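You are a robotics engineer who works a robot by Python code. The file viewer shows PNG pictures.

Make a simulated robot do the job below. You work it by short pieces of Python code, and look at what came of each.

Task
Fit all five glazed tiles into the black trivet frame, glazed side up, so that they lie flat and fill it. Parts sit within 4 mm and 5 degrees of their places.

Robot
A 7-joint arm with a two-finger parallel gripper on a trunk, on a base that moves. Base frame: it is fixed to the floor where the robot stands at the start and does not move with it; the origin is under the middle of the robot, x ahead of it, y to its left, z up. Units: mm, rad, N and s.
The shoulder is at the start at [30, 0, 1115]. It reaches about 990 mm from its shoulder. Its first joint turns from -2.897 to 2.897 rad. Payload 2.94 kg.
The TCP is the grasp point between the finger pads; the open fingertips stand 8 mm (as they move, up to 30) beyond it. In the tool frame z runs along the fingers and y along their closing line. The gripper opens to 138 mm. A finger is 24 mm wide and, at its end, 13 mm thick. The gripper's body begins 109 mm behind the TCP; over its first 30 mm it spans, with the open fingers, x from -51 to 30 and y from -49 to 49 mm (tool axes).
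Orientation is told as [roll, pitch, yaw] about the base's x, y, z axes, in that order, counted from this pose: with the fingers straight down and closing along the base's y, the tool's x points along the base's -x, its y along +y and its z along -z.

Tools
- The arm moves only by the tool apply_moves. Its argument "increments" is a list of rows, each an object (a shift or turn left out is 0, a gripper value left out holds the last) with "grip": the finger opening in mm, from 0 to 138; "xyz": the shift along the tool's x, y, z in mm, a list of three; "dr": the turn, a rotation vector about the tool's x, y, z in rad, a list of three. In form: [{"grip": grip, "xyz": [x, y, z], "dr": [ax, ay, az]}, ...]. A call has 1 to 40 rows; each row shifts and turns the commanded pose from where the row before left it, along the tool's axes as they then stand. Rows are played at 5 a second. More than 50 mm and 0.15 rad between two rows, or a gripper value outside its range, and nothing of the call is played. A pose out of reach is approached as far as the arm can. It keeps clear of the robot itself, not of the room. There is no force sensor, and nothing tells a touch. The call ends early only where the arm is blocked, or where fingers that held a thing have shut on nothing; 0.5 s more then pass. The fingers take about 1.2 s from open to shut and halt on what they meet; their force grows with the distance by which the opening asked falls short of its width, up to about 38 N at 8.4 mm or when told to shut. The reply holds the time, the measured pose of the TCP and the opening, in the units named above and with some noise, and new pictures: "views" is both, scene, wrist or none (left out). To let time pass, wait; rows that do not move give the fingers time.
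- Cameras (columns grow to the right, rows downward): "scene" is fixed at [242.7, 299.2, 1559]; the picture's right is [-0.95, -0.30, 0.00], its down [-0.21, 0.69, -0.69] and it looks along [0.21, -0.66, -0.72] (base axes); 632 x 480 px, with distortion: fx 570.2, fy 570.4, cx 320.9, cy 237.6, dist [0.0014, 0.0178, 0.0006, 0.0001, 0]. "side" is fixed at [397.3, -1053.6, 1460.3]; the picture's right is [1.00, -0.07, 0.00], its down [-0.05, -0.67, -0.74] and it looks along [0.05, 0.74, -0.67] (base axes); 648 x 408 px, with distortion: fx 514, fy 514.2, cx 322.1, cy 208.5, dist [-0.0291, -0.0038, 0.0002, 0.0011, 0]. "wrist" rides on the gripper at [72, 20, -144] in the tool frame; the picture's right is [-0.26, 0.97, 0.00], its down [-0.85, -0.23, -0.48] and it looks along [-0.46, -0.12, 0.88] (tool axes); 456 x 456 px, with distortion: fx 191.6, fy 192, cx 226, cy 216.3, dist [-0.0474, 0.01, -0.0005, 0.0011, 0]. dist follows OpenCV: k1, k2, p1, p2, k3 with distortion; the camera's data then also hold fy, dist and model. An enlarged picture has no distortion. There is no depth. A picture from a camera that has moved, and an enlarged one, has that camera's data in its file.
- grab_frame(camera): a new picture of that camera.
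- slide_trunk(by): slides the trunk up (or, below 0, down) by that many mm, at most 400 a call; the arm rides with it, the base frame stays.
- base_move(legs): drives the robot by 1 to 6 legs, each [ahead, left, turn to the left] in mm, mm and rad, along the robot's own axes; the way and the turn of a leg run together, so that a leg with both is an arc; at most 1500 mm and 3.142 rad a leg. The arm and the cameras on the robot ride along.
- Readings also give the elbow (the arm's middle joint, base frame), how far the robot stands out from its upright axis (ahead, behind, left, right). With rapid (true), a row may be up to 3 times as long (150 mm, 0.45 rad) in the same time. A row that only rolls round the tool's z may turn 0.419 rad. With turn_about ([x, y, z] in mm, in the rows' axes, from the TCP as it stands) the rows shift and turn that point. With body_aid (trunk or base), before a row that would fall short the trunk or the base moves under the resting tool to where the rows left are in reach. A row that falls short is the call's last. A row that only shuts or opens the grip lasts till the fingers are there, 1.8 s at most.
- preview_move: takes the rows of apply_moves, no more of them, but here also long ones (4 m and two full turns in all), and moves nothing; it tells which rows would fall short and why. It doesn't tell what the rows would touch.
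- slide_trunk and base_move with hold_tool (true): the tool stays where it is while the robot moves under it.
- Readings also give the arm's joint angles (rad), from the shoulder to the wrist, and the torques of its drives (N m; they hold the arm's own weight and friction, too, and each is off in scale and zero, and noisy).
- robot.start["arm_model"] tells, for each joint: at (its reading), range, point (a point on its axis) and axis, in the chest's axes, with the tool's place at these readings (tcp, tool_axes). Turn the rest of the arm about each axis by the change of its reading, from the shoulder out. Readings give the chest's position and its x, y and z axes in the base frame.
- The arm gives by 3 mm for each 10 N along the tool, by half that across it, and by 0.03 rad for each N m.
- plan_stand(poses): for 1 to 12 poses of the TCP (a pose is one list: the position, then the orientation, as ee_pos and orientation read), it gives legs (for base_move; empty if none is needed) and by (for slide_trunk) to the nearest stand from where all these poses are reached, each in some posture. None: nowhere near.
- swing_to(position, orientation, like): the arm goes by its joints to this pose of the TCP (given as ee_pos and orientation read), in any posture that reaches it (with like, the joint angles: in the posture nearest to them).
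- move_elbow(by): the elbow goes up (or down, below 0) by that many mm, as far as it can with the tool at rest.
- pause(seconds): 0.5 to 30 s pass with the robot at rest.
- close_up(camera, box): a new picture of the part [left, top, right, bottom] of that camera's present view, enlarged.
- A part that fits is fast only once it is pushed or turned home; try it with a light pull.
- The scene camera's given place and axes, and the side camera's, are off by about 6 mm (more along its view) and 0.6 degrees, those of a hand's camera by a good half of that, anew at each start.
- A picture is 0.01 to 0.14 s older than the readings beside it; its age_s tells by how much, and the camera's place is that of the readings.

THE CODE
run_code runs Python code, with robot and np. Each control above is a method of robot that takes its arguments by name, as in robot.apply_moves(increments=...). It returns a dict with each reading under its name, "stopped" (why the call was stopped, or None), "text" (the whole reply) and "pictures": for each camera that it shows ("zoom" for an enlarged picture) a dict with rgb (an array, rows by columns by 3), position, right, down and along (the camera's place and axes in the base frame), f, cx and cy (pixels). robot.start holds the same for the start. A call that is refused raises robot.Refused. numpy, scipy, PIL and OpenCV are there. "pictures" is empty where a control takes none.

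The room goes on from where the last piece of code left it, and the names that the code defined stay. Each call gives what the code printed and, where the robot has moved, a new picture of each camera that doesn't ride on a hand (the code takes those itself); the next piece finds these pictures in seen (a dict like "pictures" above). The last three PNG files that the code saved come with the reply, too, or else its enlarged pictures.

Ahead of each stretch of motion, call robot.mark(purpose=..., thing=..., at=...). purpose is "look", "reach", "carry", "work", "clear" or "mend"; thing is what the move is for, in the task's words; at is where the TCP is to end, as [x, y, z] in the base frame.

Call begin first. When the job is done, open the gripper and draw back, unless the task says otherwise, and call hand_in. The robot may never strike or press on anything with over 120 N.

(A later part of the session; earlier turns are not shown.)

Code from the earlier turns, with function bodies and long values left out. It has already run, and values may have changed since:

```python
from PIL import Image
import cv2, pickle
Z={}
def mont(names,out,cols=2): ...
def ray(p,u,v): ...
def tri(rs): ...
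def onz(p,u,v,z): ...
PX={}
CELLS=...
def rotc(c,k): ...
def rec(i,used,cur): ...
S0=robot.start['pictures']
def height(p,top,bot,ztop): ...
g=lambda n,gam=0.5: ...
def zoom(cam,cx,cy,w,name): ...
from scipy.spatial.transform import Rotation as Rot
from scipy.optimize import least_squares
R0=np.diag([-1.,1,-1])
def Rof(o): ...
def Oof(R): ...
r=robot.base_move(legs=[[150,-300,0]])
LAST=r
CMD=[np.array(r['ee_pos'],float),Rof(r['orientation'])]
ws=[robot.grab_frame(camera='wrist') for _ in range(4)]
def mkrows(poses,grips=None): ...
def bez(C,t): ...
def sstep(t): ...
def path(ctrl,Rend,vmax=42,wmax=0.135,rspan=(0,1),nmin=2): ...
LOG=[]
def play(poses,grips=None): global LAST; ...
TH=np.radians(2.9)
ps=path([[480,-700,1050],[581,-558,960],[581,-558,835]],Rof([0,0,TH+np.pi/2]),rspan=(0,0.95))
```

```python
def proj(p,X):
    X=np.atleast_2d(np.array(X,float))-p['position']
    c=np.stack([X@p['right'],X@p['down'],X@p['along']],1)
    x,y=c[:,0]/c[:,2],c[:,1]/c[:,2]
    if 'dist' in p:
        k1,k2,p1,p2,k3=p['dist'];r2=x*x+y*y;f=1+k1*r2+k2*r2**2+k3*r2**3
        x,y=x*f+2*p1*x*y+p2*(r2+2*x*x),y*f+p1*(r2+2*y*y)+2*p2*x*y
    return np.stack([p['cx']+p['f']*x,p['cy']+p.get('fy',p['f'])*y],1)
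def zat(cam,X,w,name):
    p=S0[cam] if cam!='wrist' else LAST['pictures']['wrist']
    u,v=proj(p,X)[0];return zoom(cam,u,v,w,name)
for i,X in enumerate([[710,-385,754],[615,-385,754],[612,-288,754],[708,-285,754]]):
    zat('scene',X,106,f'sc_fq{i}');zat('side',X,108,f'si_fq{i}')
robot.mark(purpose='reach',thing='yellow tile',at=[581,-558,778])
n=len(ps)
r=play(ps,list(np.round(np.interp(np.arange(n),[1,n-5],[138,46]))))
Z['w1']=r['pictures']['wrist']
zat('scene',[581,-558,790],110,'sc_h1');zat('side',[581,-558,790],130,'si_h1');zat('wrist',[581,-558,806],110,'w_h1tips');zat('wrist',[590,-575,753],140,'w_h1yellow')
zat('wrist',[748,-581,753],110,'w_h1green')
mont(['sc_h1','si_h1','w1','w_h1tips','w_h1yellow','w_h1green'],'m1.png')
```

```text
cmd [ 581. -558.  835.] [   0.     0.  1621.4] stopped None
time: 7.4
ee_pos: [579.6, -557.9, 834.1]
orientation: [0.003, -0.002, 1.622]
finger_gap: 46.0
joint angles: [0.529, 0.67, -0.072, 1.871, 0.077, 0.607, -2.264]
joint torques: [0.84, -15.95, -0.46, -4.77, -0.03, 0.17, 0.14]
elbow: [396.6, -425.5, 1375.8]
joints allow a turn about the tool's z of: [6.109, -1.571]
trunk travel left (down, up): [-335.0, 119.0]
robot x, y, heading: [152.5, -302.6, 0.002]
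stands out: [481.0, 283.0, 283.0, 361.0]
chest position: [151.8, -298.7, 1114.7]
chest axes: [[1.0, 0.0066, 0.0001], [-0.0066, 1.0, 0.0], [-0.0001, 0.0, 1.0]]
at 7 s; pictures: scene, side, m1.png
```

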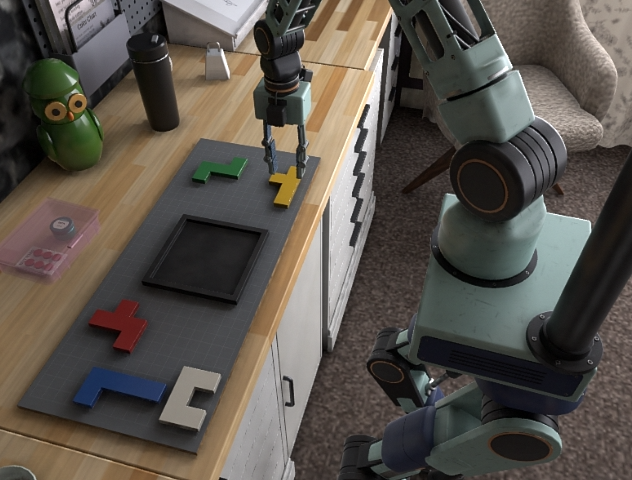

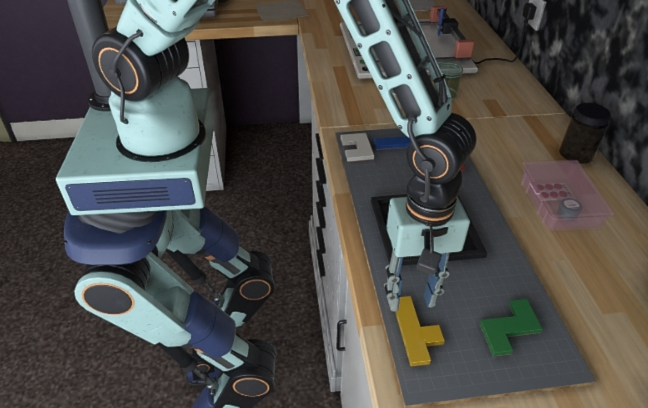

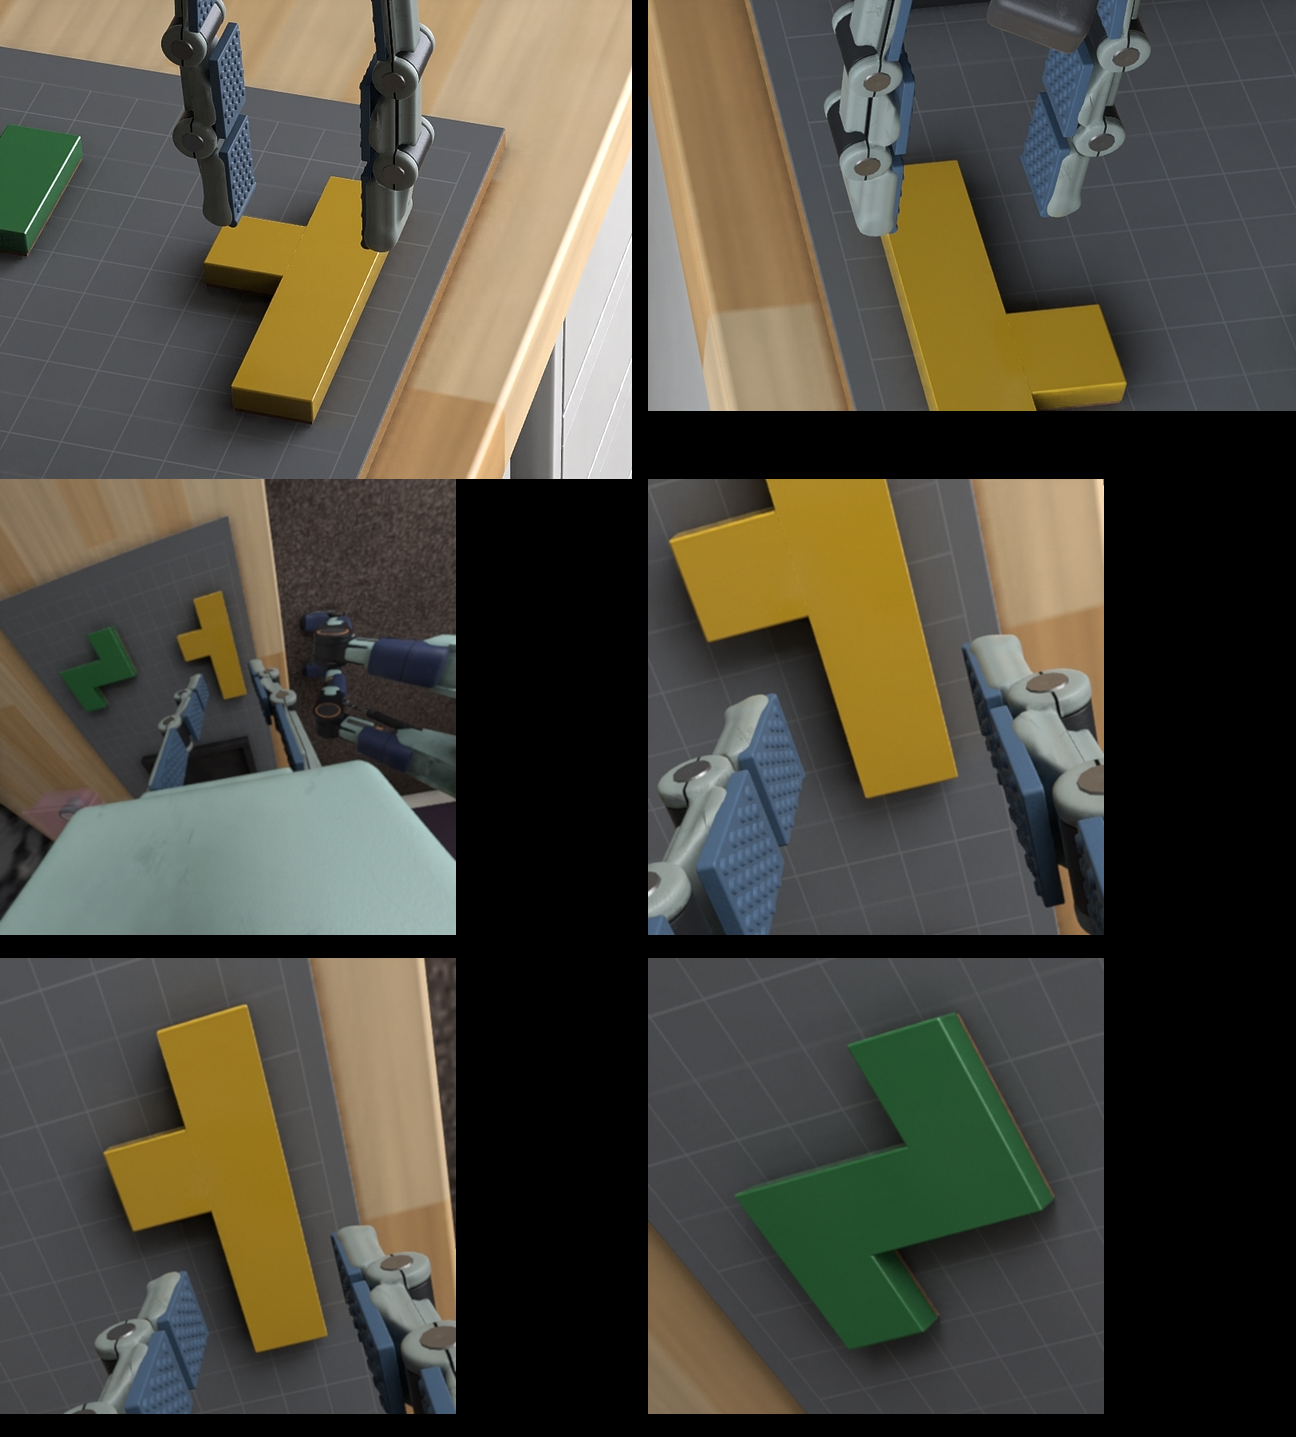

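```python
src=r'''
from scipy.ndimage import map_coordinates, gaussian_filter1d
def poly_unit(cells):
    S=set(cells);E={}
    for x,y in S:
        if (x,y-1) not in S:E[(x-.5,y-.5)]=(x+.5,y-.5)
        if (x+1,y) not in S:E[(x+.5,y-.5)]=(x+.5,y+.5)
        if (x,y+1) not in S:E[(x+.5,y+.5)]=(x-.5,y+.5)
        if (x-1,y) not in S:E[(x-.5,y+.5)]=(x-.5,y-.5)
    s=min(E);L=[s]
    while E[L[-1]]!=s:L.append(E[L[-1]])
    L=np.array(L);d1=L-np.roll(L,1,0);d2=np.roll(L,-1,0)-L
    k=np.abs(d1-d2).sum(1)>0;L,d1,d2=L[k],d1[k],d2[k]
    nrm=lambda d:np.stack([d[:,1],-d[:,0]],1)
    return L,nrm(d1)+nrm(d2),nrm(d2)
PU={n:poly_unit(c) for n,c in CELLS.items()}
def edges(n,D):
    if n=='frame':
        q=np.array([[-1,-1],[1,-1],[1,1],[-1,1.]])/2;N=np.array([[0,-1],[1,0],[0,1],[-1,0.]])
        return np.vstack([q*D['Wo'],q*D['Wi']]),np.vstack([np.roll(q,-1,0)*D['Wo'],np.roll(q,-1,0)*D['Wi']]),np.vstack([N,-N])
    L,V,N=PU[n];A=L*D['c']-V*D['g']/2
    return A,np.roll(A,-1,0),N
RR=0.6
def p3(a): return np.c_[a,np.zeros(len(a))]
def modelpts(n,pose,D,ei,t,cpos):
    # pose=(origin on top face, R)
    A,B,N=edges(n,D);o,R=pose
    Pw=p3(A[ei]+(B[ei]-A[ei])*t[:,None])@R.T+o;Nw=p3(N[ei])@R.T;ez=R[:,2]
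    Tw=np.cross(ez,Nw);v=cpos-Pw
    a=(v*Nw).sum(1);b=v@ez;l=np.hypot(a,b);a,b=a/l,b/l
    sil=a<0
    m=np.where(sil[:,None],b[:,None]*Nw-a[:,None]*ez,(Nw+ez)/2**.5)
    return Pw-RR*Nw-RR*ez+RR*m,Nw,Tw,a
def Rc(p):
    M=np.stack([p['right'],p['down'],p['along']],1);U,_,Vt=np.linalg.svd(M);return U@Vt
def corr(p,d,dw=None):
    # d: camera frame shift (3) and turn (3); dw: extra base-frame shift and turn
    if '_R' not in p: p['_R']=Rc(p)
    R=p['_R'];pos=p['position']+R@d[:3];R=R@Rot.from_rotvec(d[3:6]).as_matrix()
    if dw is not None: pos=pos+dw[:3];R=Rot.from_rotvec(dw[3:]).as_matrix()@R
    q=dict(p);q.pop('_R');q.update(position=pos,right=R[:,0],down=R[:,1],along=R[:,2]);return q
def hitbox(Pw,cpos,o,R,lo,hi):
    a=(Pw-o)@R;d=(cpos-o)@R-a
    with np.errstate(divide='ignore',invalid='ignore'):
        t1=(np.array(lo)-a)/d;t2=(np.array(hi)-a)/d
    tn=np.minimum(t1,t2).max(1);tf=np.maximum(t1,t2).min(1)
    return (tn<tf)&(tf>0)&(tn<1)
def occl(Pw,cpos,hand,wrist):
    if hand is None: return np.zeros(len(Pw),bool)
    o,R,gap=hand;g=gap/2
    bx=[([-17,g-3,-5],[17,g+18,33]),([-17,-g-18,-5],[17,-g+3,33]),([-19,g-3,-115],[19,g+27,5]),([-19,-g-27,-115],[19,-g+3,5]),([-55,-53,-200],[33,53,-106])]
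    if not wrist: bx+=[([30,-5,-180],[98,48,-120]),([-55,-55,-330],[55,55,-200])]
    return np.any([hitbox(Pw,cpos,o,R,*b) for b in bx],0)
def samp(img,uv):
    return np.stack([map_coordinates(img[...,k],[uv[...,1],uv[...,0]],order=1,mode='nearest') for k in range(3)],-1)
def iscol(n,c):
    r,g,b=c[...,0],c[...,1],c[...,2]
    if n=='yellow':return (r>1.6*b)&(g>1.3*b)&(r>g)&(r>60)
    if n=='green':return (g>1.35*r)&(g>1.15*b)
    if n=='red':return (r>1.8*g)&(r>1.8*b)
    if n=='blue':return (b>1.7*r)&(b>1.35*g)
    if n=='white':return (c.min(-1)>95)&(r>=g-3)&(r<1.25*b)
    return c.max(-1)<75
def measure(p,n,pose,D,win=2.0,hand=None,step=4.,crease=True):
    A,B,N=edges(n,D);ei=[];t=[]
    for i in range(len(A)):
        L=np.linalg.norm(B[i]-A[i]);s=np.linspace(4,L-4,max(2,int(L/step)));ei+=[i]*len(s);t+=list(s/L)
    ei=np.array(ei);t=np.array(t)
    X,Nw,Tw,a=modelpts(n,pose,D,ei,t,p['position'])
    uv=proj(p,X);tt=proj(p,X+Tw)-uv;tu=tt/np.linalg.norm(tt,axis=1)[:,None];nu=np.stack([tu[:,1],-tu[:,0]],1)
    sc=((proj(p,X+Nw)-uv)*nu).sum(1);nu*=np.sign(sc)[:,None];sc=np.abs(sc)
    img=p['rgb'].astype(float);H,W=img.shape[:2]
    ok=(uv[:,0]>10)&(uv[:,0]<W-10)&(uv[:,1]>10)&(uv[:,1]<H-10)&~occl(X,p['position'],hand,p['cam']=='wrist')
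    ok&=(a<0)|((a>0.22)&crease)
    out=[]
    for k in np.where(ok)[0]:
        w=win*sc[k]+1.5;s=np.arange(-w-3,w+3,.25)
        G=uv[k]+s[:,None,None]*nu[k]+np.linspace(-2,2,9)[None,:,None]*tt[k]
        pr=samp(img,G).mean(1);g=np.linalg.norm(gaussian_filter1d(pr,2,axis=0,order=1),axis=1)*4
        j=np.argmax(g*(np.abs(s)<=w))
        if g[j]<(2 if n=='frame' else 4) or abs(s[j])>w-.4: continue
        hw=1.6 if a[k]<0 else max(2.5,.9*sc[k]);c=s[j]
        for _ in range(3):
            m=np.abs(s-c)<=hw;c=(s[m]*g[m]**2).sum()/(g[m]**2).sum()
        if not iscol(n,samp(img,(uv[k]+(c-2-1.5*sc[k])*nu[k])[None])[0]): continue
        out.append((ei[k],t[k],*(uv[k]+c*nu[k]),*nu[k],sc[k],a[k]))
    return np.array(out).reshape(-1,8)
def resid(p,n,pose,D,M):
    X,_,_,a=modelpts(n,pose,D,M[:,0].astype(int),M[:,1],p['position'])
    return ((M[:,2:4]-proj(p,X))*M[:,4:6]).sum(1)/M[:,6]
def Rz(a): c,s=np.cos(a),np.sin(a);return np.array([[c,-s,0],[s,c,0],[0,0,1]])
def overlay(p,objs,D,k=1,gam=0.7,Ms=()):
    im=cv2.resize(((p['rgb']/255.)**gam*255).astype(np.uint8),None,fx=k,fy=k,interpolation=cv2.INTER_CUBIC)
    f=lambda u:tuple(int(v) for v in np.round(((u+.5)*k-.5)*16))
    for n,(o,R) in objs.items():
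        A,B,N=edges(n,D)
        for a,b in zip(proj(p,p3(A)@R.T+o),proj(p,p3(B)@R.T+o)): cv2.line(im,f(a),f(b),(255,0,255),1,cv2.LINE_AA,4)
    for M in Ms:
        for m in M: cv2.circle(im,f(m[2:4]),20,(0,255,255),-1,cv2.LINE_AA,4)
    return im
def montim(ims,out,cols=2):
    H=max(i.shape[0] for i in ims);W=max(i.shape[1] for i in ims);rows=(len(ims)+cols-1)//cols
    M=np.zeros((H*rows,W*cols,3),np.uint8)
    for k,i in enumerate(ims): M[(k//cols)*H:(k//cols)*H+i.shape[0],(k%cols)*W:(k%cols)*W+i.shape[1]]=i
    Image.fromarray(M).save(out)
def fit2d(n,pts,D,o0):
    A=edges(n,D)[0];x=np.array([o0[0],o0[1],TH])
    def f(x):
        Q=(p3(A)@Rz(x[2]).T)[:,:2]+x[:2];d=pts[:,None,:2]-Q[None];j=np.linalg.norm(d,axis=2).argmin(1);return d[np.arange(len(pts)),j].ravel()
    return least_squares(f,x).x
def track(p,n,x,z,D,hand=None,wins=(3,1.5,1)):
    x=np.r_[x,z]
    for w in wins:
        M=measure(p,n,(np.array([x[0],x[1],x[3]]),Rz(x[2])),D,w,hand)
        x=least_squares(lambda x:np.r_[resid(p,n,(np.array([x[0],x[1],x[3]]),Rz(x[2])),D,M),(x[3]-z)*.05],x,loss='soft_l1',f_scale=.3,x_scale=[1,1,.02,1]).x
    return x,M
'''
exec(src)
for k,p in Z.items(): p['cam']={'sc':'scene','si':'side'}.get(k[:2],'wrist')
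D={'c':31.9,'g':1.4,'Wi':161,'Wo':184}
O0={'green':(748,-581),'yellow':(583,-590),'red':(741,-146),'blue':(683,-45),'white':(575,-56),'frame':(661,-335)}
OBS=[];ims=[]
for n in O0:
    for j,c in enumerate(['sc_','si_']):
        p=Z[c+n];pts=np.array([onz(p,*uv,754) for uv in PX[n][j]])
        x=fit2d(n,pts,D,O0[n]);x,M=track(p,n,x,754,D,wins=(1.5,1));OBS.append((c+n,n,M,None))
        pose=(np.array([x[0],x[1],x[3]]),Rz(x[2]));print(c+n,x,np.degrees(x[2]).round(2),len(M),resid(p,n,pose,D,M).std().round(2))
        if n in('frame','yellow'): ims.append(overlay(p,{},D,Ms=[M]))
        if n=='frame':
            for i in range(4): OBS.append((c+f'fq{i}',n,measure(Z[c+f'fq{i}'],n,pose,D,1),None))
for nm,n,uvs in [('w_h1yellow','yellow',[(158,1031-958),(247,1005-958),(327,1335-958),(256,1352-958),(105,1152-958)]),('w_h1green','green',[(849-648,1046-958),(736-648,1195-958),(849-648,1349-958),(1040-648,1210-958)])]:
    p=Z[nm];pts=np.array([onz(p,*uv,754) for uv in uvs]);x=fit2d(n,pts,D,O0[n]);x,M=track(p,n,x,754,D);OBS.append((nm,n,M,'h1'))
    pose=(np.array([x[0],x[1],x[3]]),Rz(x[2]));print(nm,x,np.degrees(x[2]).round(2),len(M),resid(p,n,pose,D,M).std().round(2));ims.append(overlay(p,{},D,Ms=[M]))
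montim(ims,'m1.png')
zat('scene',[581,-558,830],105,'sc_h1t');zat('side',[581,-558,835],108,'si_h1t');zat('wrist',[581,-563,825],100,'w_h1t')
montim([cv2.resize(overlay(Z['sc_h1t'],{},D)[60:400,150:500],None,fx=2.5,fy=2.5,interpolation=cv2.INTER_CUBIC),cv2.resize(overlay(Z['si_h1t'],{},D)[20:360,130:590],None,fx=2.5,fy=2.5,interpolation=cv2.INTER_CUBIC)],'m2.png',cols=1)
Image.fromarray(overlay(Z['w_h1t'],{},D,k=2)).save('m3.png')
```

```text
sc_green [ 752.14 -581.72    0.04  753.81] 2.5 88 0.19
si_green [ 744.83 -581.46    0.05  752.59] 2.79 88 0.09
sc_yellow [ 586.68 -590.12    0.04  754.07] 2.49 88 0.23
si_yellow [ 577.69 -593.21    0.05  756.55] 2.84 88 0.22
sc_red [ 747.11 -147.04    0.04  755.79] 2.53 86 0.14
si_red [ 737.22 -146.48    0.05  752.51] 2.83 86 0.26
sc_blue [687.26 -44.79   0.05 758.44] 2.68 90 0.1
si_blue [677.23 -47.3    0.05 754.1 ] 2.76 90 0.13
sc_white [580.41 -56.41   0.06 755.96] 3.55 89 0.05
si_white [569.5  -55.68   0.07 752.61] 3.9 89 0.24
sc_frame [ 666.08 -335.82    0.05  755.75] 2.6 344 0.2
si_frame [ 655.84 -338.71    0.05  756.78] 2.84 343 0.18
w_h1yellow [ 584.1  -584.86    0.05  753.59] 2.68 50 0.22
w_h1green [ 749.08 -576.01    0.05  752.8 ] 2.76 73 0.14
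at 7 s; pictures: m1.png, m2.png, m3.png
```

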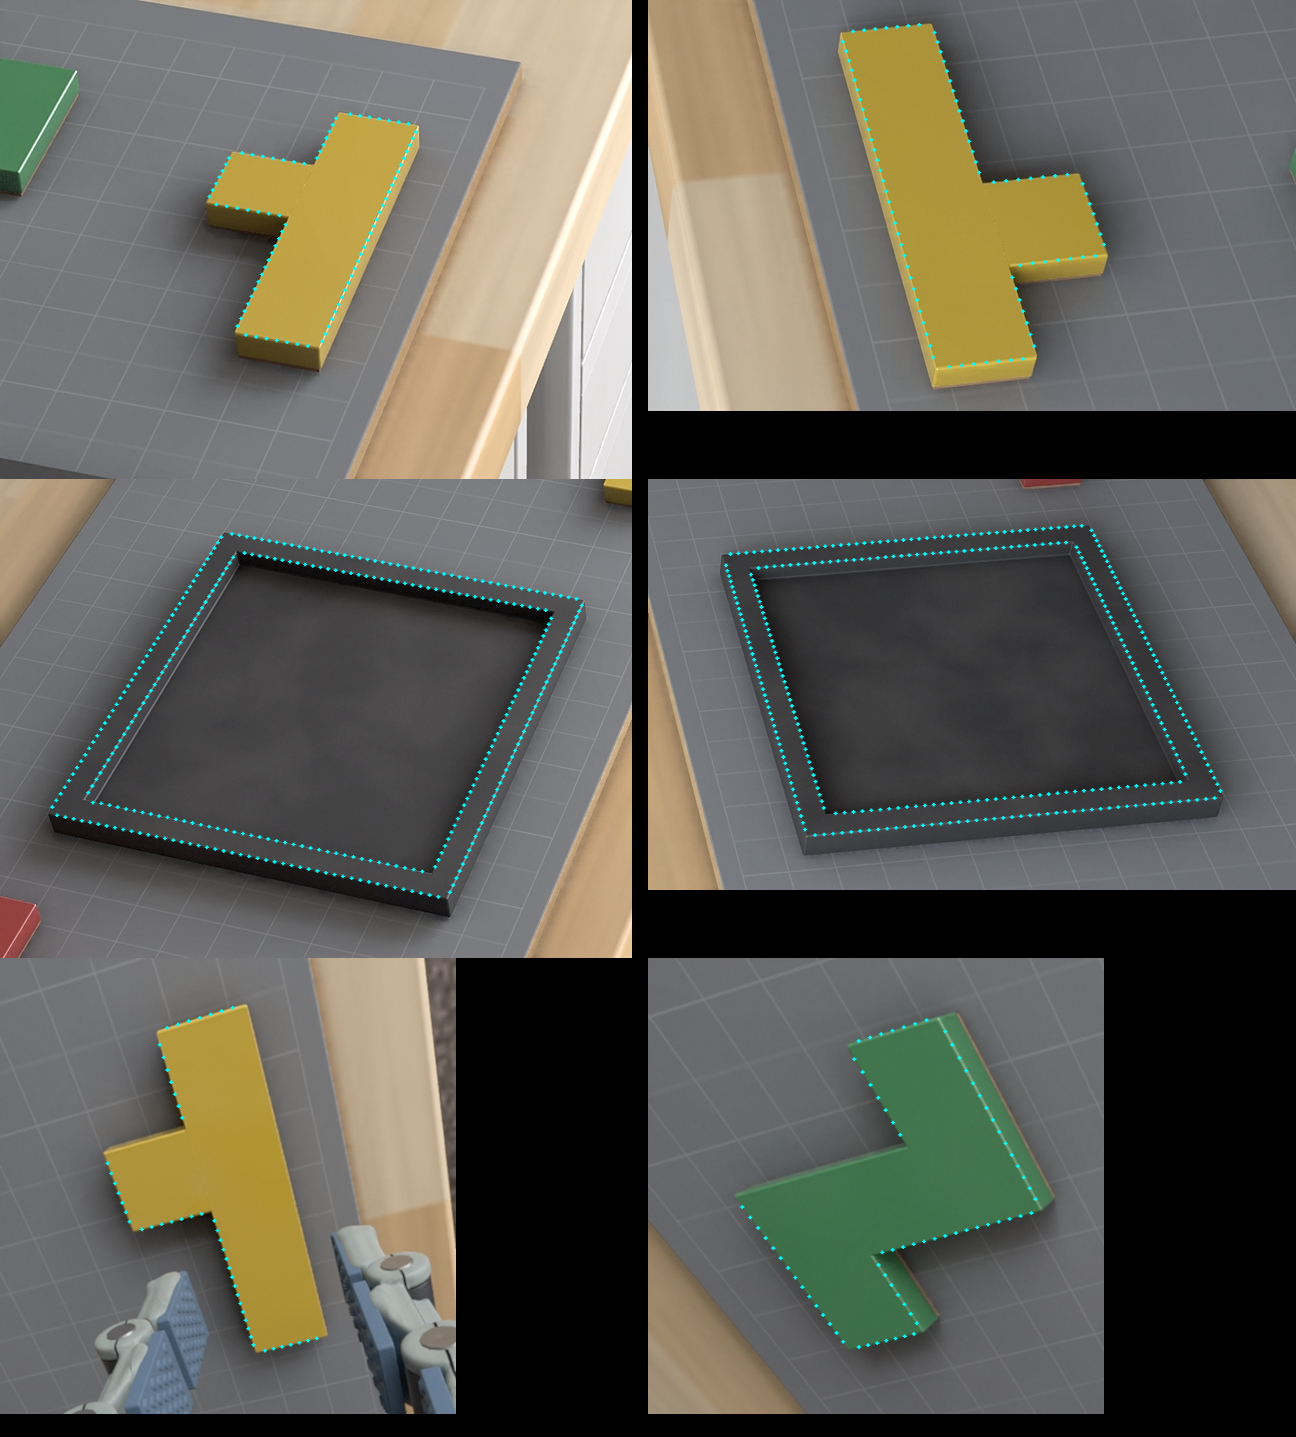

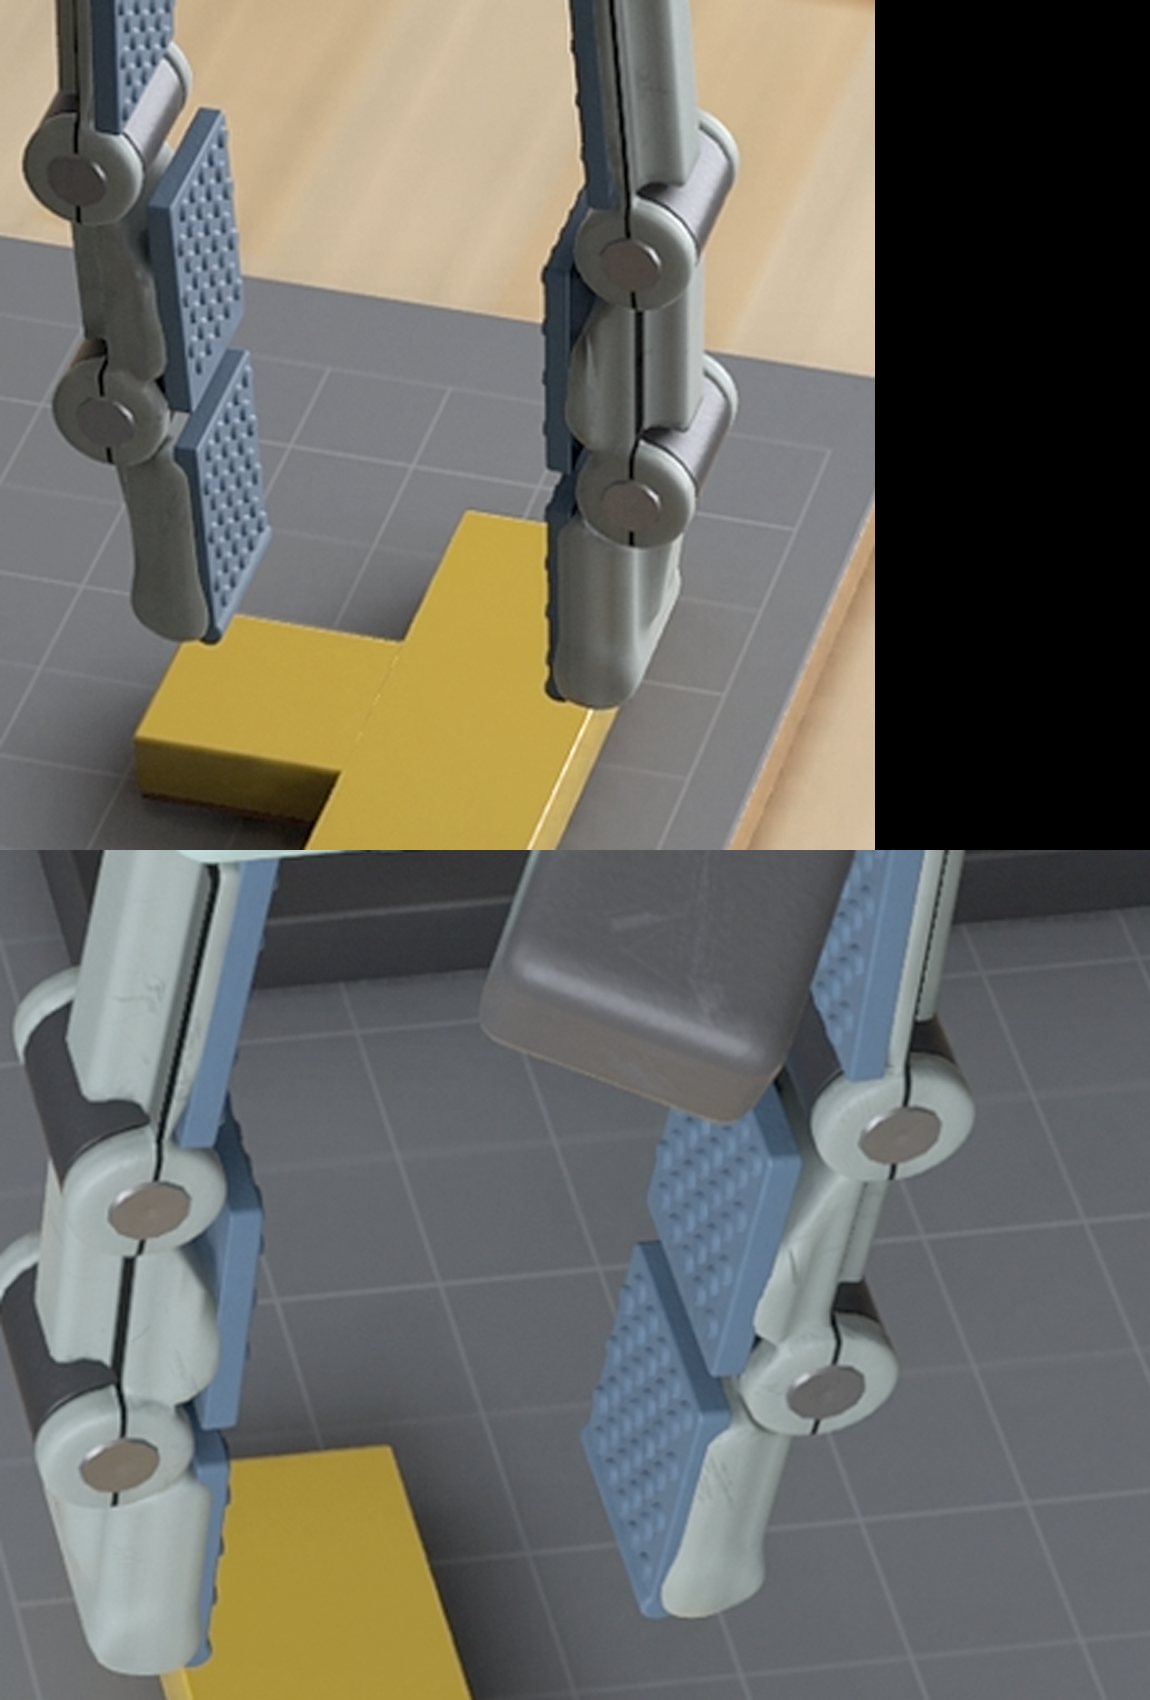

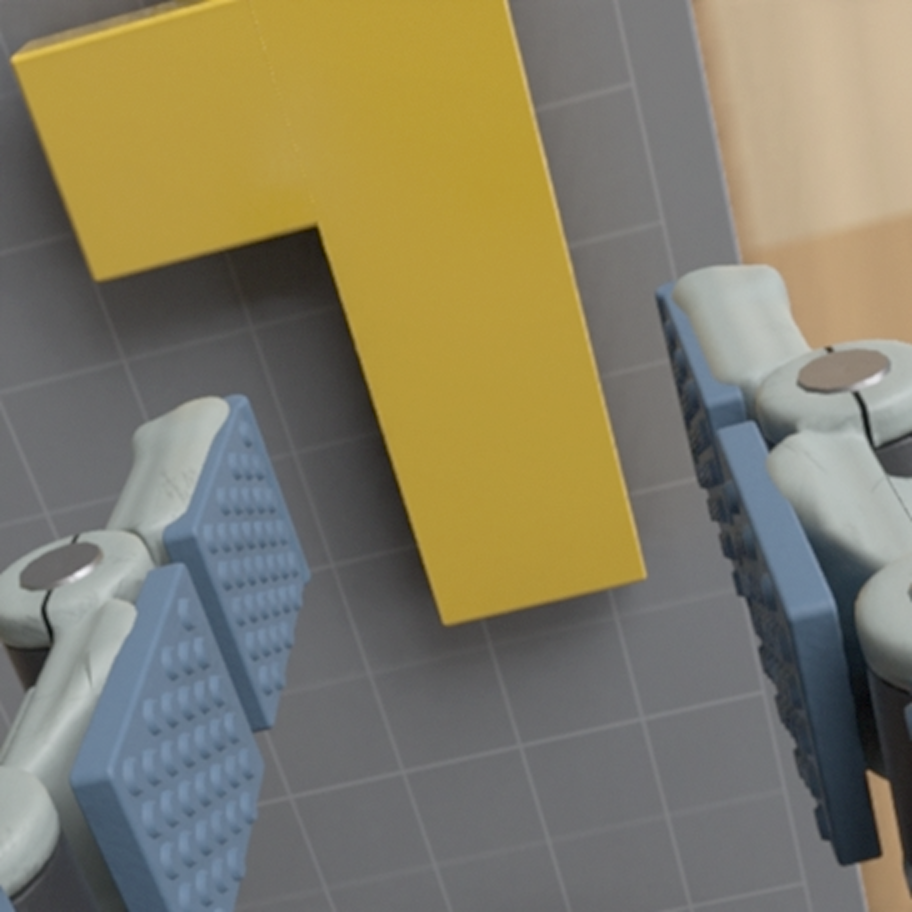

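```python
src=src.replace("return Pw-RR*Nw-RR*ez+RR*m,Nw,Tw,a","return np.where(((a>=0)&(a<=.22))[:,None] if low is None else low[:,None],Pw-11.3*ez,Pw-RR*Nw-RR*ez+RR*m),Nw,Tw,a").replace("def modelpts(n,pose,D,ei,t,cpos):","def modelpts(n,pose,D,ei,t,cpos,low=None):")
src=src.replace("ok&=(a<0)|((a>0.22)&crease)","ok&=(a<(0 if n=='frame' else .06))|((a>0.22)&crease)").replace("hw=1.6 if a[k]<0 else","hw=1.6 if a[k]<.1 else").replace("M[:,1],p['position'])","M[:,1],p['position'],(M[:,7]>=0)&(M[:,7]<=.22))")
exec(src)
def mount(r):
    p=r['pictures']['wrist'];R=Rof(r['orientation']);return R.T@(p['position']-r['ee_pos']),R.T@Rc(p)
m0=mount(robot.start);m1=mount(LAST);print(m0[0],m1[0],Rot.from_matrix(m0[1].T@m1[1]).as_rotvec()*1000)
MT=(m0[0]+m1[0])/2;MR=Rot.from_matrix([m0[1],m1[1]]).mean().as_matrix()
def toolof(p): R=Rc(p)@MR.T;return p['position']-R@MT,R
HP={'h1':toolof(Z['w_h1t'])}
p=Z['w_h1yellow'];x,M=track(p,'yellow',[584.1,-584.9,.047],753.6,D,wins=(1.5,1));OBS=[o for o in OBS if o[0]!='w_h1yellow']+[('w_h1yellow','yellow',M,'h1')]
a=lambda u,v:((u+.5)/2.5-.5+150,(v+.5)/2.5-.5+60);b=lambda u,v:((u+.5)/2.5-.5+130,(v-850+.5)/2.5-.5+20);w=lambda u,v:((u+.5)/2-.5,(v+.5)/2-.5)
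LM=[('sc_h1t','mid',-1,-1,a(76,180)),('sc_h1t','dis',-1,-1,a(106,420)),('sc_h1t','mid',-1,1,a(630,265)),('sc_h1t','dis',-1,1,a(631,503)),
('si_h1t','mid',1,1,b(149,1210)),('si_h1t','dis',1,1,b(120,1466)),('si_h1t','mid',1,-1,b(900,1135)),('si_h1t','dis',1,-1,b(826,1392)),
('w_h1t','dis',1,-1,w(61,566)),('w_h1t','dis',1,1,w(844,370)),
('sc_h1t','tip',-1,-1,a(220,641)),('sc_h1t','tip',1,-1,a(271,540)),('si_h1t','tip',1,-1,b(644,1616)),('si_h1t','tip',-1,-1,b(581,1437)),('w_h1t','tip',1,-1,w(244,396)),('w_h1t','tip',-1,-1,w(310,577)),('w_h1t','tip',1,1,w(657,290)),('sc_h1t','tip',-1,1,a(547,695)),('si_h1t','tip',1,1,b(208,1663))]
V={'scene':np.zeros(6),'side':np.zeros(6),'wrist':np.zeros(6),'h1':np.zeros(6),'dim':np.array([31.9,1.4,161,184]),'z':np.array([754.,755]),
'mid':np.array([15,33,-40.]),'dis':np.array([14,33,-2.]),'tip':np.array([11,23,29.])}
for n in O0: V[n]=np.array([*O0[n],TH])
src2=r'''
def Dof(V): return dict(zip(['c','g','Wi','Wo'],V['dim']))
def poseof(V,key):
    x=V[key]
    if len(x)==3: return np.array([x[0],x[1],V['z'][1 if key.startswith('frame') else 2 if key.endswith('_in') else 0]]),Rz(x[2])
    return x[:3],Rot.from_euler('xyz',x[3:]).as_matrix()
def handof(V,h):
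    o,R=HP[h];d=V.get(h,np.zeros(6));return o+d[:3],Rot.from_rotvec(d[3:]).as_matrix()@R
def camof(V,nm,h=None):
    p=Z[nm];q=corr(p,V[p['cam']])
    if p['cam']=='wrist' and h in V:
        d=V[h];Q=Rot.from_rotvec(d[3:]).as_matrix();o=HP[h][0]
        q['position']=o+d[:3]+Q@(q['position']-o)
        for k in('right','down','along'):q[k]=Q@q[k]
    return q
def wts(p,M): return np.where(M[:,7]<.1,1,.5)*np.minimum(M[:,6],3)/1.2
def allres(V,obs,lm=True):
    D=Dof(V);r=[]
    for nm,key,M,h in obs:
        if len(M): p=camof(V,nm,h);r.append(resid(p,key.split('_')[0],poseof(V,key),D,M)*wts(p,M))
    if lm:
        o,R=handof(V,'h1');C={nm:camof(V,nm,'h1') for nm in set(l[0] for l in LM)}
        for nm,k,sx,sy,uv in LM: r.append((proj(C[nm],o+R@(V[k]*[sx,sy,1]))[0]-uv)/(1.5 if k=='tip' else .6))
        for c in('scene','side'): r.append(V[c]/[5,5,8,.008,.008,.008])
        r.append(V['wrist']/[2.5,2.5,4,.005,.005,.005])
    for h in HP:
        if h in V: r.append(V[h]/[.4,.4,.4,.0015,.0015,.0015])
    return np.concatenate(r)
def solve(V,keys,obs,lm=True,extra=None):
    sz=np.cumsum([0]+[len(V[k]) for k in keys])
    un=lambda x:{**V,**{k:x[sz[i]:sz[i+1]] for i,k in enumerate(keys)}}
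    f=lambda x:np.r_[allres(un(x),obs,lm),extra(un(x)) if extra else []]
    s=least_squares(f,np.concatenate([V[k] for k in keys]),x_scale='jac',max_nfev=8)
    s=least_squares(f,s.x,x_scale='jac',loss='soft_l1',max_nfev=12)
    sd=np.sqrt(np.diag(np.linalg.pinv(s.jac.T@s.jac)))
    return un(s.x),{k:sd[sz[i]:sz[i+1]] for i,k in enumerate(keys)}
def show(V,sd):
    for k in sd:
        s=np.ones(len(V[k]))
        if len(s)==6:s[3:]=57.2958
        elif k.split('_')[0] in O0:s[2]=57.2958
        print(k,V[k]*s,'+-',sd[k]*s)
'''
exec(src2)
import time;t=time.time()
V,sd=solve(V,list(V),OBS);show(V,sd);D=Dof(V);print(time.time()-t)
for nm,key,M,h in OBS:
    e=resid(camof(V,nm,h),key,poseof(V,key),D,M);print(nm,len(M),np.array([e[M[:,0]==i].mean() for i in np.unique(M[:,0])]))
o,R=handof(V,'h1')
for nm,k,sx,sy,uv in LM: print(nm,k,proj(camof(V,nm,'h1'),o+R@(V[k]*[sx,sy,1]))[0]-uv)
```

```text
[  70.42   20.73 -144.1 ] [  71.36   16.92 -144.79] [0.5  1.96 0.85]
scene [-1.07  3.15  0.16  0.3   0.14  0.04] +- [1.97 3.75 6.8  0.03 0.08 0.08]
side [ 2.29 -2.08  4.92  0.2   0.33  0.15] +- [1.46 3.04 4.71 0.02 0.09 0.08]
wrist [-0.75 -2.17 -6.52 -0.27 -0.18  0.07] +- [0.38 2.14 3.59 0.14 0.11 0.09]
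h1 [-0.02 -0.03  0.01  0.01 -0.03  0.02] +- [0.4  0.4  0.4  0.08 0.08 0.08]
dim [ 31.71   1.13 160.89 183.55] +- [0.21 0.07 1.06 1.21]
z [759.88 760.69] +- [4.72 4.71]
mid [ 13.29  37.76 -46.55] +- [0.42 0.27 4.37]
dis [13.27 36.69 -6.89] +- [0.32 0.26 4.47]
tip [11.79 23.38 29.8 ] +- [0.21 0.21 4.57]
green [ 748.5  -581.02    2.44] +- [1.18 0.56 0.14]
yellow [ 584.11 -589.28    2.48] +- [0.42 0.48 0.13]
red [ 744.26 -148.16    2.52] +- [1.41 2.75 0.15]
blue [686.21 -46.96   2.59] +- [1.3  3.39 0.15]
white [578.41 -57.26   3.52] +- [1.08 3.32 0.16]
frame [ 663.33 -335.85    2.55] +- [0.81 1.52 0.12]
2.1708521842956543
sc_green 88 [ 0.02  0.04  0.16  0.12  0.01 -0.12 -0.14 -0.08]
si_green 88 [-0.23 -0.15 -0.33 -0.08 -0.13 -0.22  0.02 -0.35]
sc_yellow 88 [ 0.23  0.23  0.1  -0.34 -0.17  0.15  0.21  0.28]
si_yellow 88 [-0.25  0.19 -0.17 -0.35  0.01  0.1   0.15  0.29]
sc_red 86 [ 0.08 -0.18 -0.3   0.07  0.12 -0.01  0.05  0.02  0.3  -0.14]
si_red 86 [ 0.12 -0.43 -0.04 -0.1   0.42 -0.26 -0.22 -0.25  0.1  -0.24]
sc_blue 90 [-0.05  0.06  0.02  0.06 -0.19  0.31]
si_blue 90 [-0.21 -0.02  0.11 -0.2  -0.22  0.34]
sc_white 89 [ 0.05 -0.   -0.04 -0.14 -0.21 -0.08 -0.14 -0.15]
si_white 89 [-0.17 -0.04 -0.06  0.16 -0.43  0.03 -0.19 -0.  ]
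sc_frame 344 [-0.04  0.07 -0.11 -0.17 -0.13  0.24  0.04 -0.  ]
sc_fq0 155 [-0.14  0.03 -0.09  0.34 -0.05]
sc_fq1 146 [-0.16 -0.1  -0.1  -0.07]
sc_fq2 132 [-0.11 -0.13 -0.02 -0.06]
sc_fq3 145 [ 0.02 -0.22  0.36  0.07]
si_frame 343 [ 0.12  0.13  0.28 -0.32 -0.04  0.2   0.16 -0.04]
si_fq0 137 [ 0.08  0.15 -0.01  0.12]
si_fq1 139 [ 0.13 -0.31 -0.09  0.15 -0.09]
si_fq2 146 [ 0.22 -0.32  0.41 -0.08]
si_fq3 136 [0.01 0.12 0.23 0.53]
w_h1green 73 [ 0.09 -0.12 -0.01 -0.06 -0.03  0.05 -0.02]
w_h1yellow 81 [ 0.1   0.41 -0.16  0.01  0.35 -0.03  0.11]
sc_h1t mid [ 0.58 -0.07]
sc_h1t dis [0.07 0.61]
sc_h1t mid [ 0.34 -0.27]
sc_h1t dis [-0.11  0.51]
si_h1t mid [0.06 0.17]
si_h1t dis [ 0.05 -0.65]
si_h1t mid [0.17 0.14]
si_h1t dis [-0.2 -0.2]
w_h1t dis [-0.74 -0.2 ]
w_h1t dis [-0.05  0.25]
sc_h1t tip [0.03 0.44]
sc_h1t tip [-0.07 -0.84]
si_h1t tip [-0.51 -0.7 ]
si_h1t tip [-0.08 -0.11]
w_h1t tip [ 0.28 -0.77]
w_h1t tip [-0.36 -0.87]
w_h1t tip [ 0.29 -1.16]
sc_h1t tip [-0.11  0.01]
si_h1t tip [-0.29 -1.02]
at 7 s; pictures: none, as the robot has not moved
```

```python
src2=src2.replace("V[h]/[.4,.4,.4,.0015,.0015,.0015]","V[h]/[1.2,1.2,1.2,.003,.003,.003]").replace("r.append(V['wrist']/[2.5,2.5,4,.005,.005,.005])","r.append(V['wrist']/[2.5,2.5,4,.005,.005,.005]);r.append([(V['tip'][2]-29.7)/.1])");exec(src2)
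MT=np.array([72,20,-144.]);HP={'h1':toolof(Z['w_h1t'])}
V,sd=solve(V,list(V),OBS);show(V,sd);D=Dof(V)
o,R=handof(V,'h1');print(o,Oof(R),HP['h1'][0],Oof(HP['h1'][1]))
to,tR=poseof(V,'yellow');tgt=to+tR@[0,32,-5.5];tip=o+R@[0,0,29.7]
d=tgt-tip;dy=V['yellow'][2]+np.pi/2-Oof(R)[2];print(d,dy)
end=CMD[0]+d
ps=path([end+[0,0,30],end],Rz(dy)@CMD[1],vmax=15)
r=play(ps)
def stop(h):
    p=LAST['pictures']['wrist'];p['cam']='wrist';Z['w_'+h]=p;HP[h]=toolof(p);V[h]=np.zeros(6);ST[h]=(CMD[0].copy(),CMD[1].copy(),LAST)
ST={'h1':LOG[0]}
stop('h2')
zat('scene',tgt,105,'sc_h2');zat('side',tgt+[0,-10,0],125,'si_h2');zat('wrist',to+[5,5,0],175,'w_h2yellow');zat('wrist',poseof(V,'green')[0],130,'w_h2green')
mont(['sc_h2','si_h2','w_h2yellow','w_h2green'],'m1.png')
```

```text
scene [-1.49  3.04 -0.1   0.3   0.11  0.01] +- [2.75 1.61 6.88 0.03 0.11 0.11]
side [ 3.59 -2.99  5.53  0.2   0.3   0.11] +- [2.04 1.47 4.93 0.02 0.12 0.11]
wrist [-1.67 -0.71 -6.26 -0.26 -0.16  0.08] +- [0.45 0.58 1.21 0.17 0.13 0.09]
h1 [-0.23 -0.3   0.06  0.02 -0.06  0.06] +- [1.19 1.23 1.18 0.12 0.11 0.15]
dim [ 31.69   1.13 160.81 183.47] +- [0.19 0.07 0.95 1.08]
z [760.51 761.31] +- [1.28 1.28]
mid [ 13.35  37.74 -46.68] +- [0.47 0.25 0.71]
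dis [13.29 36.67 -7.  ] +- [0.32 0.23 0.51]
tip [11.78 23.37 29.7 ] +- [0.2 0.2 0.1]
green [ 749.35 -579.98    2.49] +- [1.61 1.35 0.18]
yellow [ 585.04 -588.37    2.53] +- [1.2  1.26 0.17]
red [ 744.76 -147.33    2.57] +- [1.9  2.67 0.19]
blue [686.66 -46.22   2.64] +- [1.91 3.18 0.18]
white [578.92 -56.61   3.56] +- [1.76 3.11 0.19]
frame [ 664.02 -335.      2.6 ] +- [1.42 1.75 0.16]
[ 582.25 -557.41  834.93] [ 0.   -0.    1.62] [ 582.48 -557.11  834.87] [ 0.   -0.    1.62]
[  1.48   0.94 -50.22] -0.008176962022670375
cmd [ 582.48 -557.06  784.78] [   0.     0.  1613.2] stopped None
time: 8.6
ee_pos: [580.2, -557.1, 783.4]
orientation: [0.005, -0.006, 1.612]
finger_gap: 46.0
joint angles: [0.536, 0.785, -0.058, 1.852, 0.08, 0.513, -2.251]
joint torques: [0.96, -17.45, -0.7, -3.99, -0.06, 0.22, 0.19]
elbow: [421.8, -439.4, 1345.0]
joints allow a turn about the tool's z of: [6.109, -1.745]
trunk travel left (down, up): [-335.0, 119.0]
robot x, y, heading: [152.5, -302.6, 0.002]
stands out: [483.0, 283.0, 283.0, 360.0]
chest position: [151.9, -298.7, 1114.7]
chest axes: [[1.0, 0.0066, -0.0001], [-0.0066, 1.0, 0.0001], [0.0001, -0.0001, 1.0]]
at 9 s; pictures: scene, side, m1.png
```

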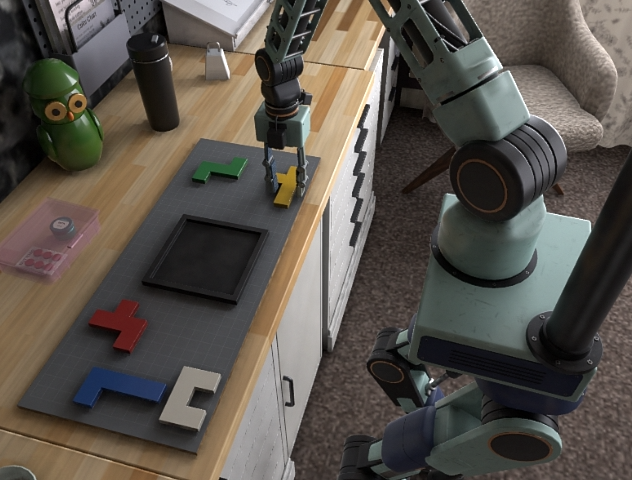

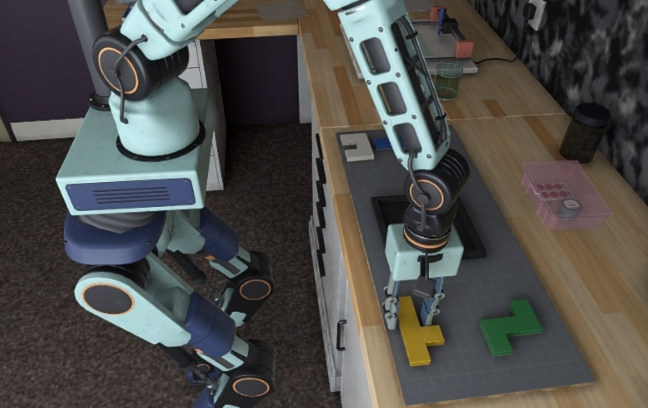

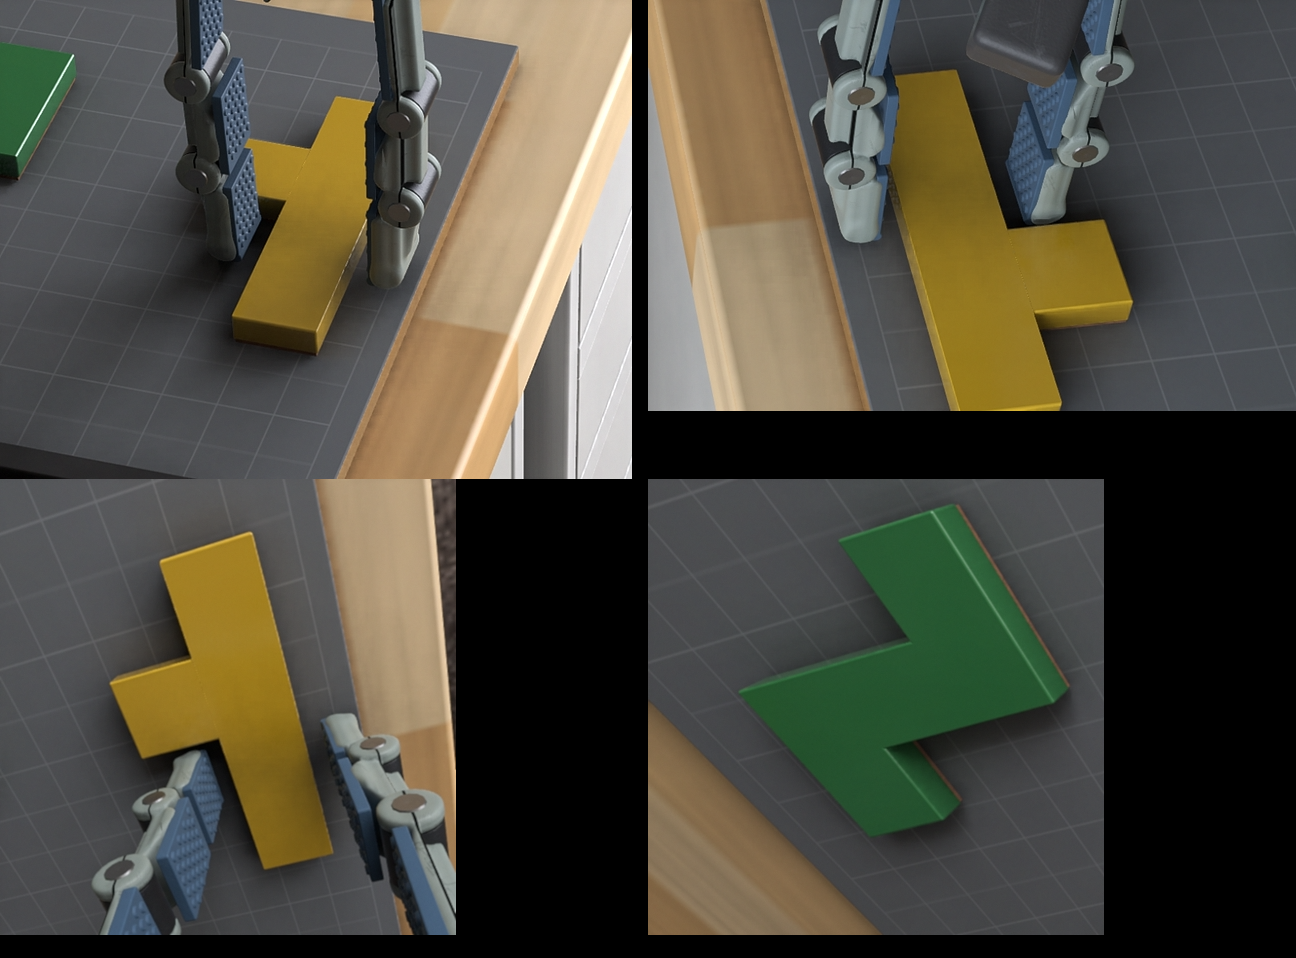

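```python
def hd(h): return (*handof(V,h),ST[h][2]['finger_gap'])
def fitstop(h,items,keys,wins=(4,2,1),extra=None,quiet=False):
    global V
    for w in wins:
        obs=[(nm,key,measure(camof(V,nm,h),key.split('_')[0],poseof(V,key),Dof(V),w,hd(h)),h) for nm,key in items]
        V,sd=solve(V,keys,obs,lm=False,extra=extra)
    show(V,sd)
    if not quiet: rep(obs)
    return obs
def rep(obs):
    for nm,key,M,h in obs:
        if len(M):
            e=resid(camof(V,nm,h),key.split('_')[0],poseof(V,key),Dof(V),M);print(' ',nm,key,len(M),{int(i):round(float(np.median(e[M[:,0]==i])),2) for i in np.unique(M[:,0])})
obs=fitstop('h2',[('w_h2yellow','yellow'),('w_h2green','green')],['h2'])
def tipin(h,key,tz=29.7):
    o,R=handof(V,h);to,tR=poseof(V,key);return tR.T@(o+R@[0,0,tz]-to),np.degrees(Oof(tR.T@R))
print(tipin('h2','yellow'))
OBS+=obs
V,sd=solve(V,list(V),OBS);show(V,sd);D=Dof(V)
print(tipin('h2','yellow'))
def table():
    for h in ST:
        o,R=handof(V,h);c,cR,r=ST[h];print(h,'cmd',c,'vis-cmd',o-c,(Oof(R)-Oof(cR))*1000,'read-cmd',np.array(r['ee_pos'])-c,(np.array(r['orientation'])-Oof(cR))*1000,'cam-cmd',HP[h][0]-c)
table()
o,R=handof(V,'h2')
for nm,sx in(('sc_h2',-1),('si_h2',1)): print(nm,[proj(camof(V,nm),o+R@(V['dis']*[sx,sy,1]))[0] for sy in(-1,1)])
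```

```text
h2 [ 0.51  2.82  0.74 -0.   -0.02  0.04] +- [0.08 0.13 0.25 0.12 0.07 0.05]
  w_h2yellow yellow 81 {0: 0.02, 1: 0.36, 3: -0.22, 4: 0.07, 5: 0.32, 6: -0.22, 7: 0.13}
  w_h2green green 73 {0: 0.06, 1: -0.13, 3: 0.04, 4: -0.08, 5: 0.01, 6: 0.09, 7: 0.14}
(array([ 0.08, 32.4 , -6.26]), array([ 0.29, -0.08, 89.87]))
scene [-1.13  2.3   0.12  0.3   0.13  0.03] +- [2.32 1.56 6.57 0.03 0.09 0.1 ]
side [ 3.11 -1.75  3.84  0.2   0.32  0.13] +- [1.68 1.52 4.82 0.02 0.1  0.09]
wrist [-1.68 -0.65 -6.45 -0.25 -0.15  0.08] +- [0.38 0.5  1.13 0.14 0.11 0.09]
h1 [-0.48 -2.   -0.28  0.02 -0.05  0.04] +- [0.89 1.57 0.89 0.11 0.1  0.11]
dim [ 31.7    1.05 160.96 183.63] +- [0.18 0.07 0.89 1.01]
z [760.1  760.92] +- [0.97 0.96]
mid [ 13.34  37.77 -46.73] +- [0.46 0.23 0.68]
dis [13.29 36.7  -7.02] +- [0.31 0.22 0.51]
tip [11.79 23.39 29.7 ] +- [0.2  0.19 0.1 ]
green [ 749.22 -581.77    2.44] +- [1.32 1.66 0.15]
yellow [ 584.78 -590.11    2.51] +- [0.9  1.6  0.14]
red [ 744.84 -148.72    2.55] +- [1.59 2.67 0.17]
blue [686.74 -47.49   2.61] +- [1.57 3.12 0.16]
white [578.88 -57.85   3.54] +- [1.42 3.06 0.17]
frame [ 663.95 -336.53    2.57] +- [1.13 1.92 0.13]
h2 [ 0.25  1.12  0.36 -0.   -0.01  0.02] +- [0.89 1.57 0.92 0.14 0.11 0.12]
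(array([ 0.06, 32.44, -6.24]), array([ 0.3 , -0.08, 89.87]))
h1 cmd [ 581. -558.  835.] vis-cmd [ 1.   -1.1  -0.42] [ 3.13 -2.32  1.35] read-cmd [-1.4  0.1 -0.9] [ 3.   -2.    0.59] cam-cmd [ 1.48  0.89 -0.13]
h2 cmd [ 582.48 -557.06  784.78] vis-cmd [ 1.11 -0.68 -1.22] [ 5.2  -1.45 -0.86] read-cmd [-2.28 -0.04 -1.38] [ 5.   -6.   -1.23] cam-cmd [ 0.86 -1.8  -1.58]
sc_h2 [array([195.72, 178.23]), array([398.49, 212.7 ])]
si_h2 [array([436.68, 153.3 ]), array([203.01, 176.01])]
at 9 s; pictures: none, as the robot has not moved
```

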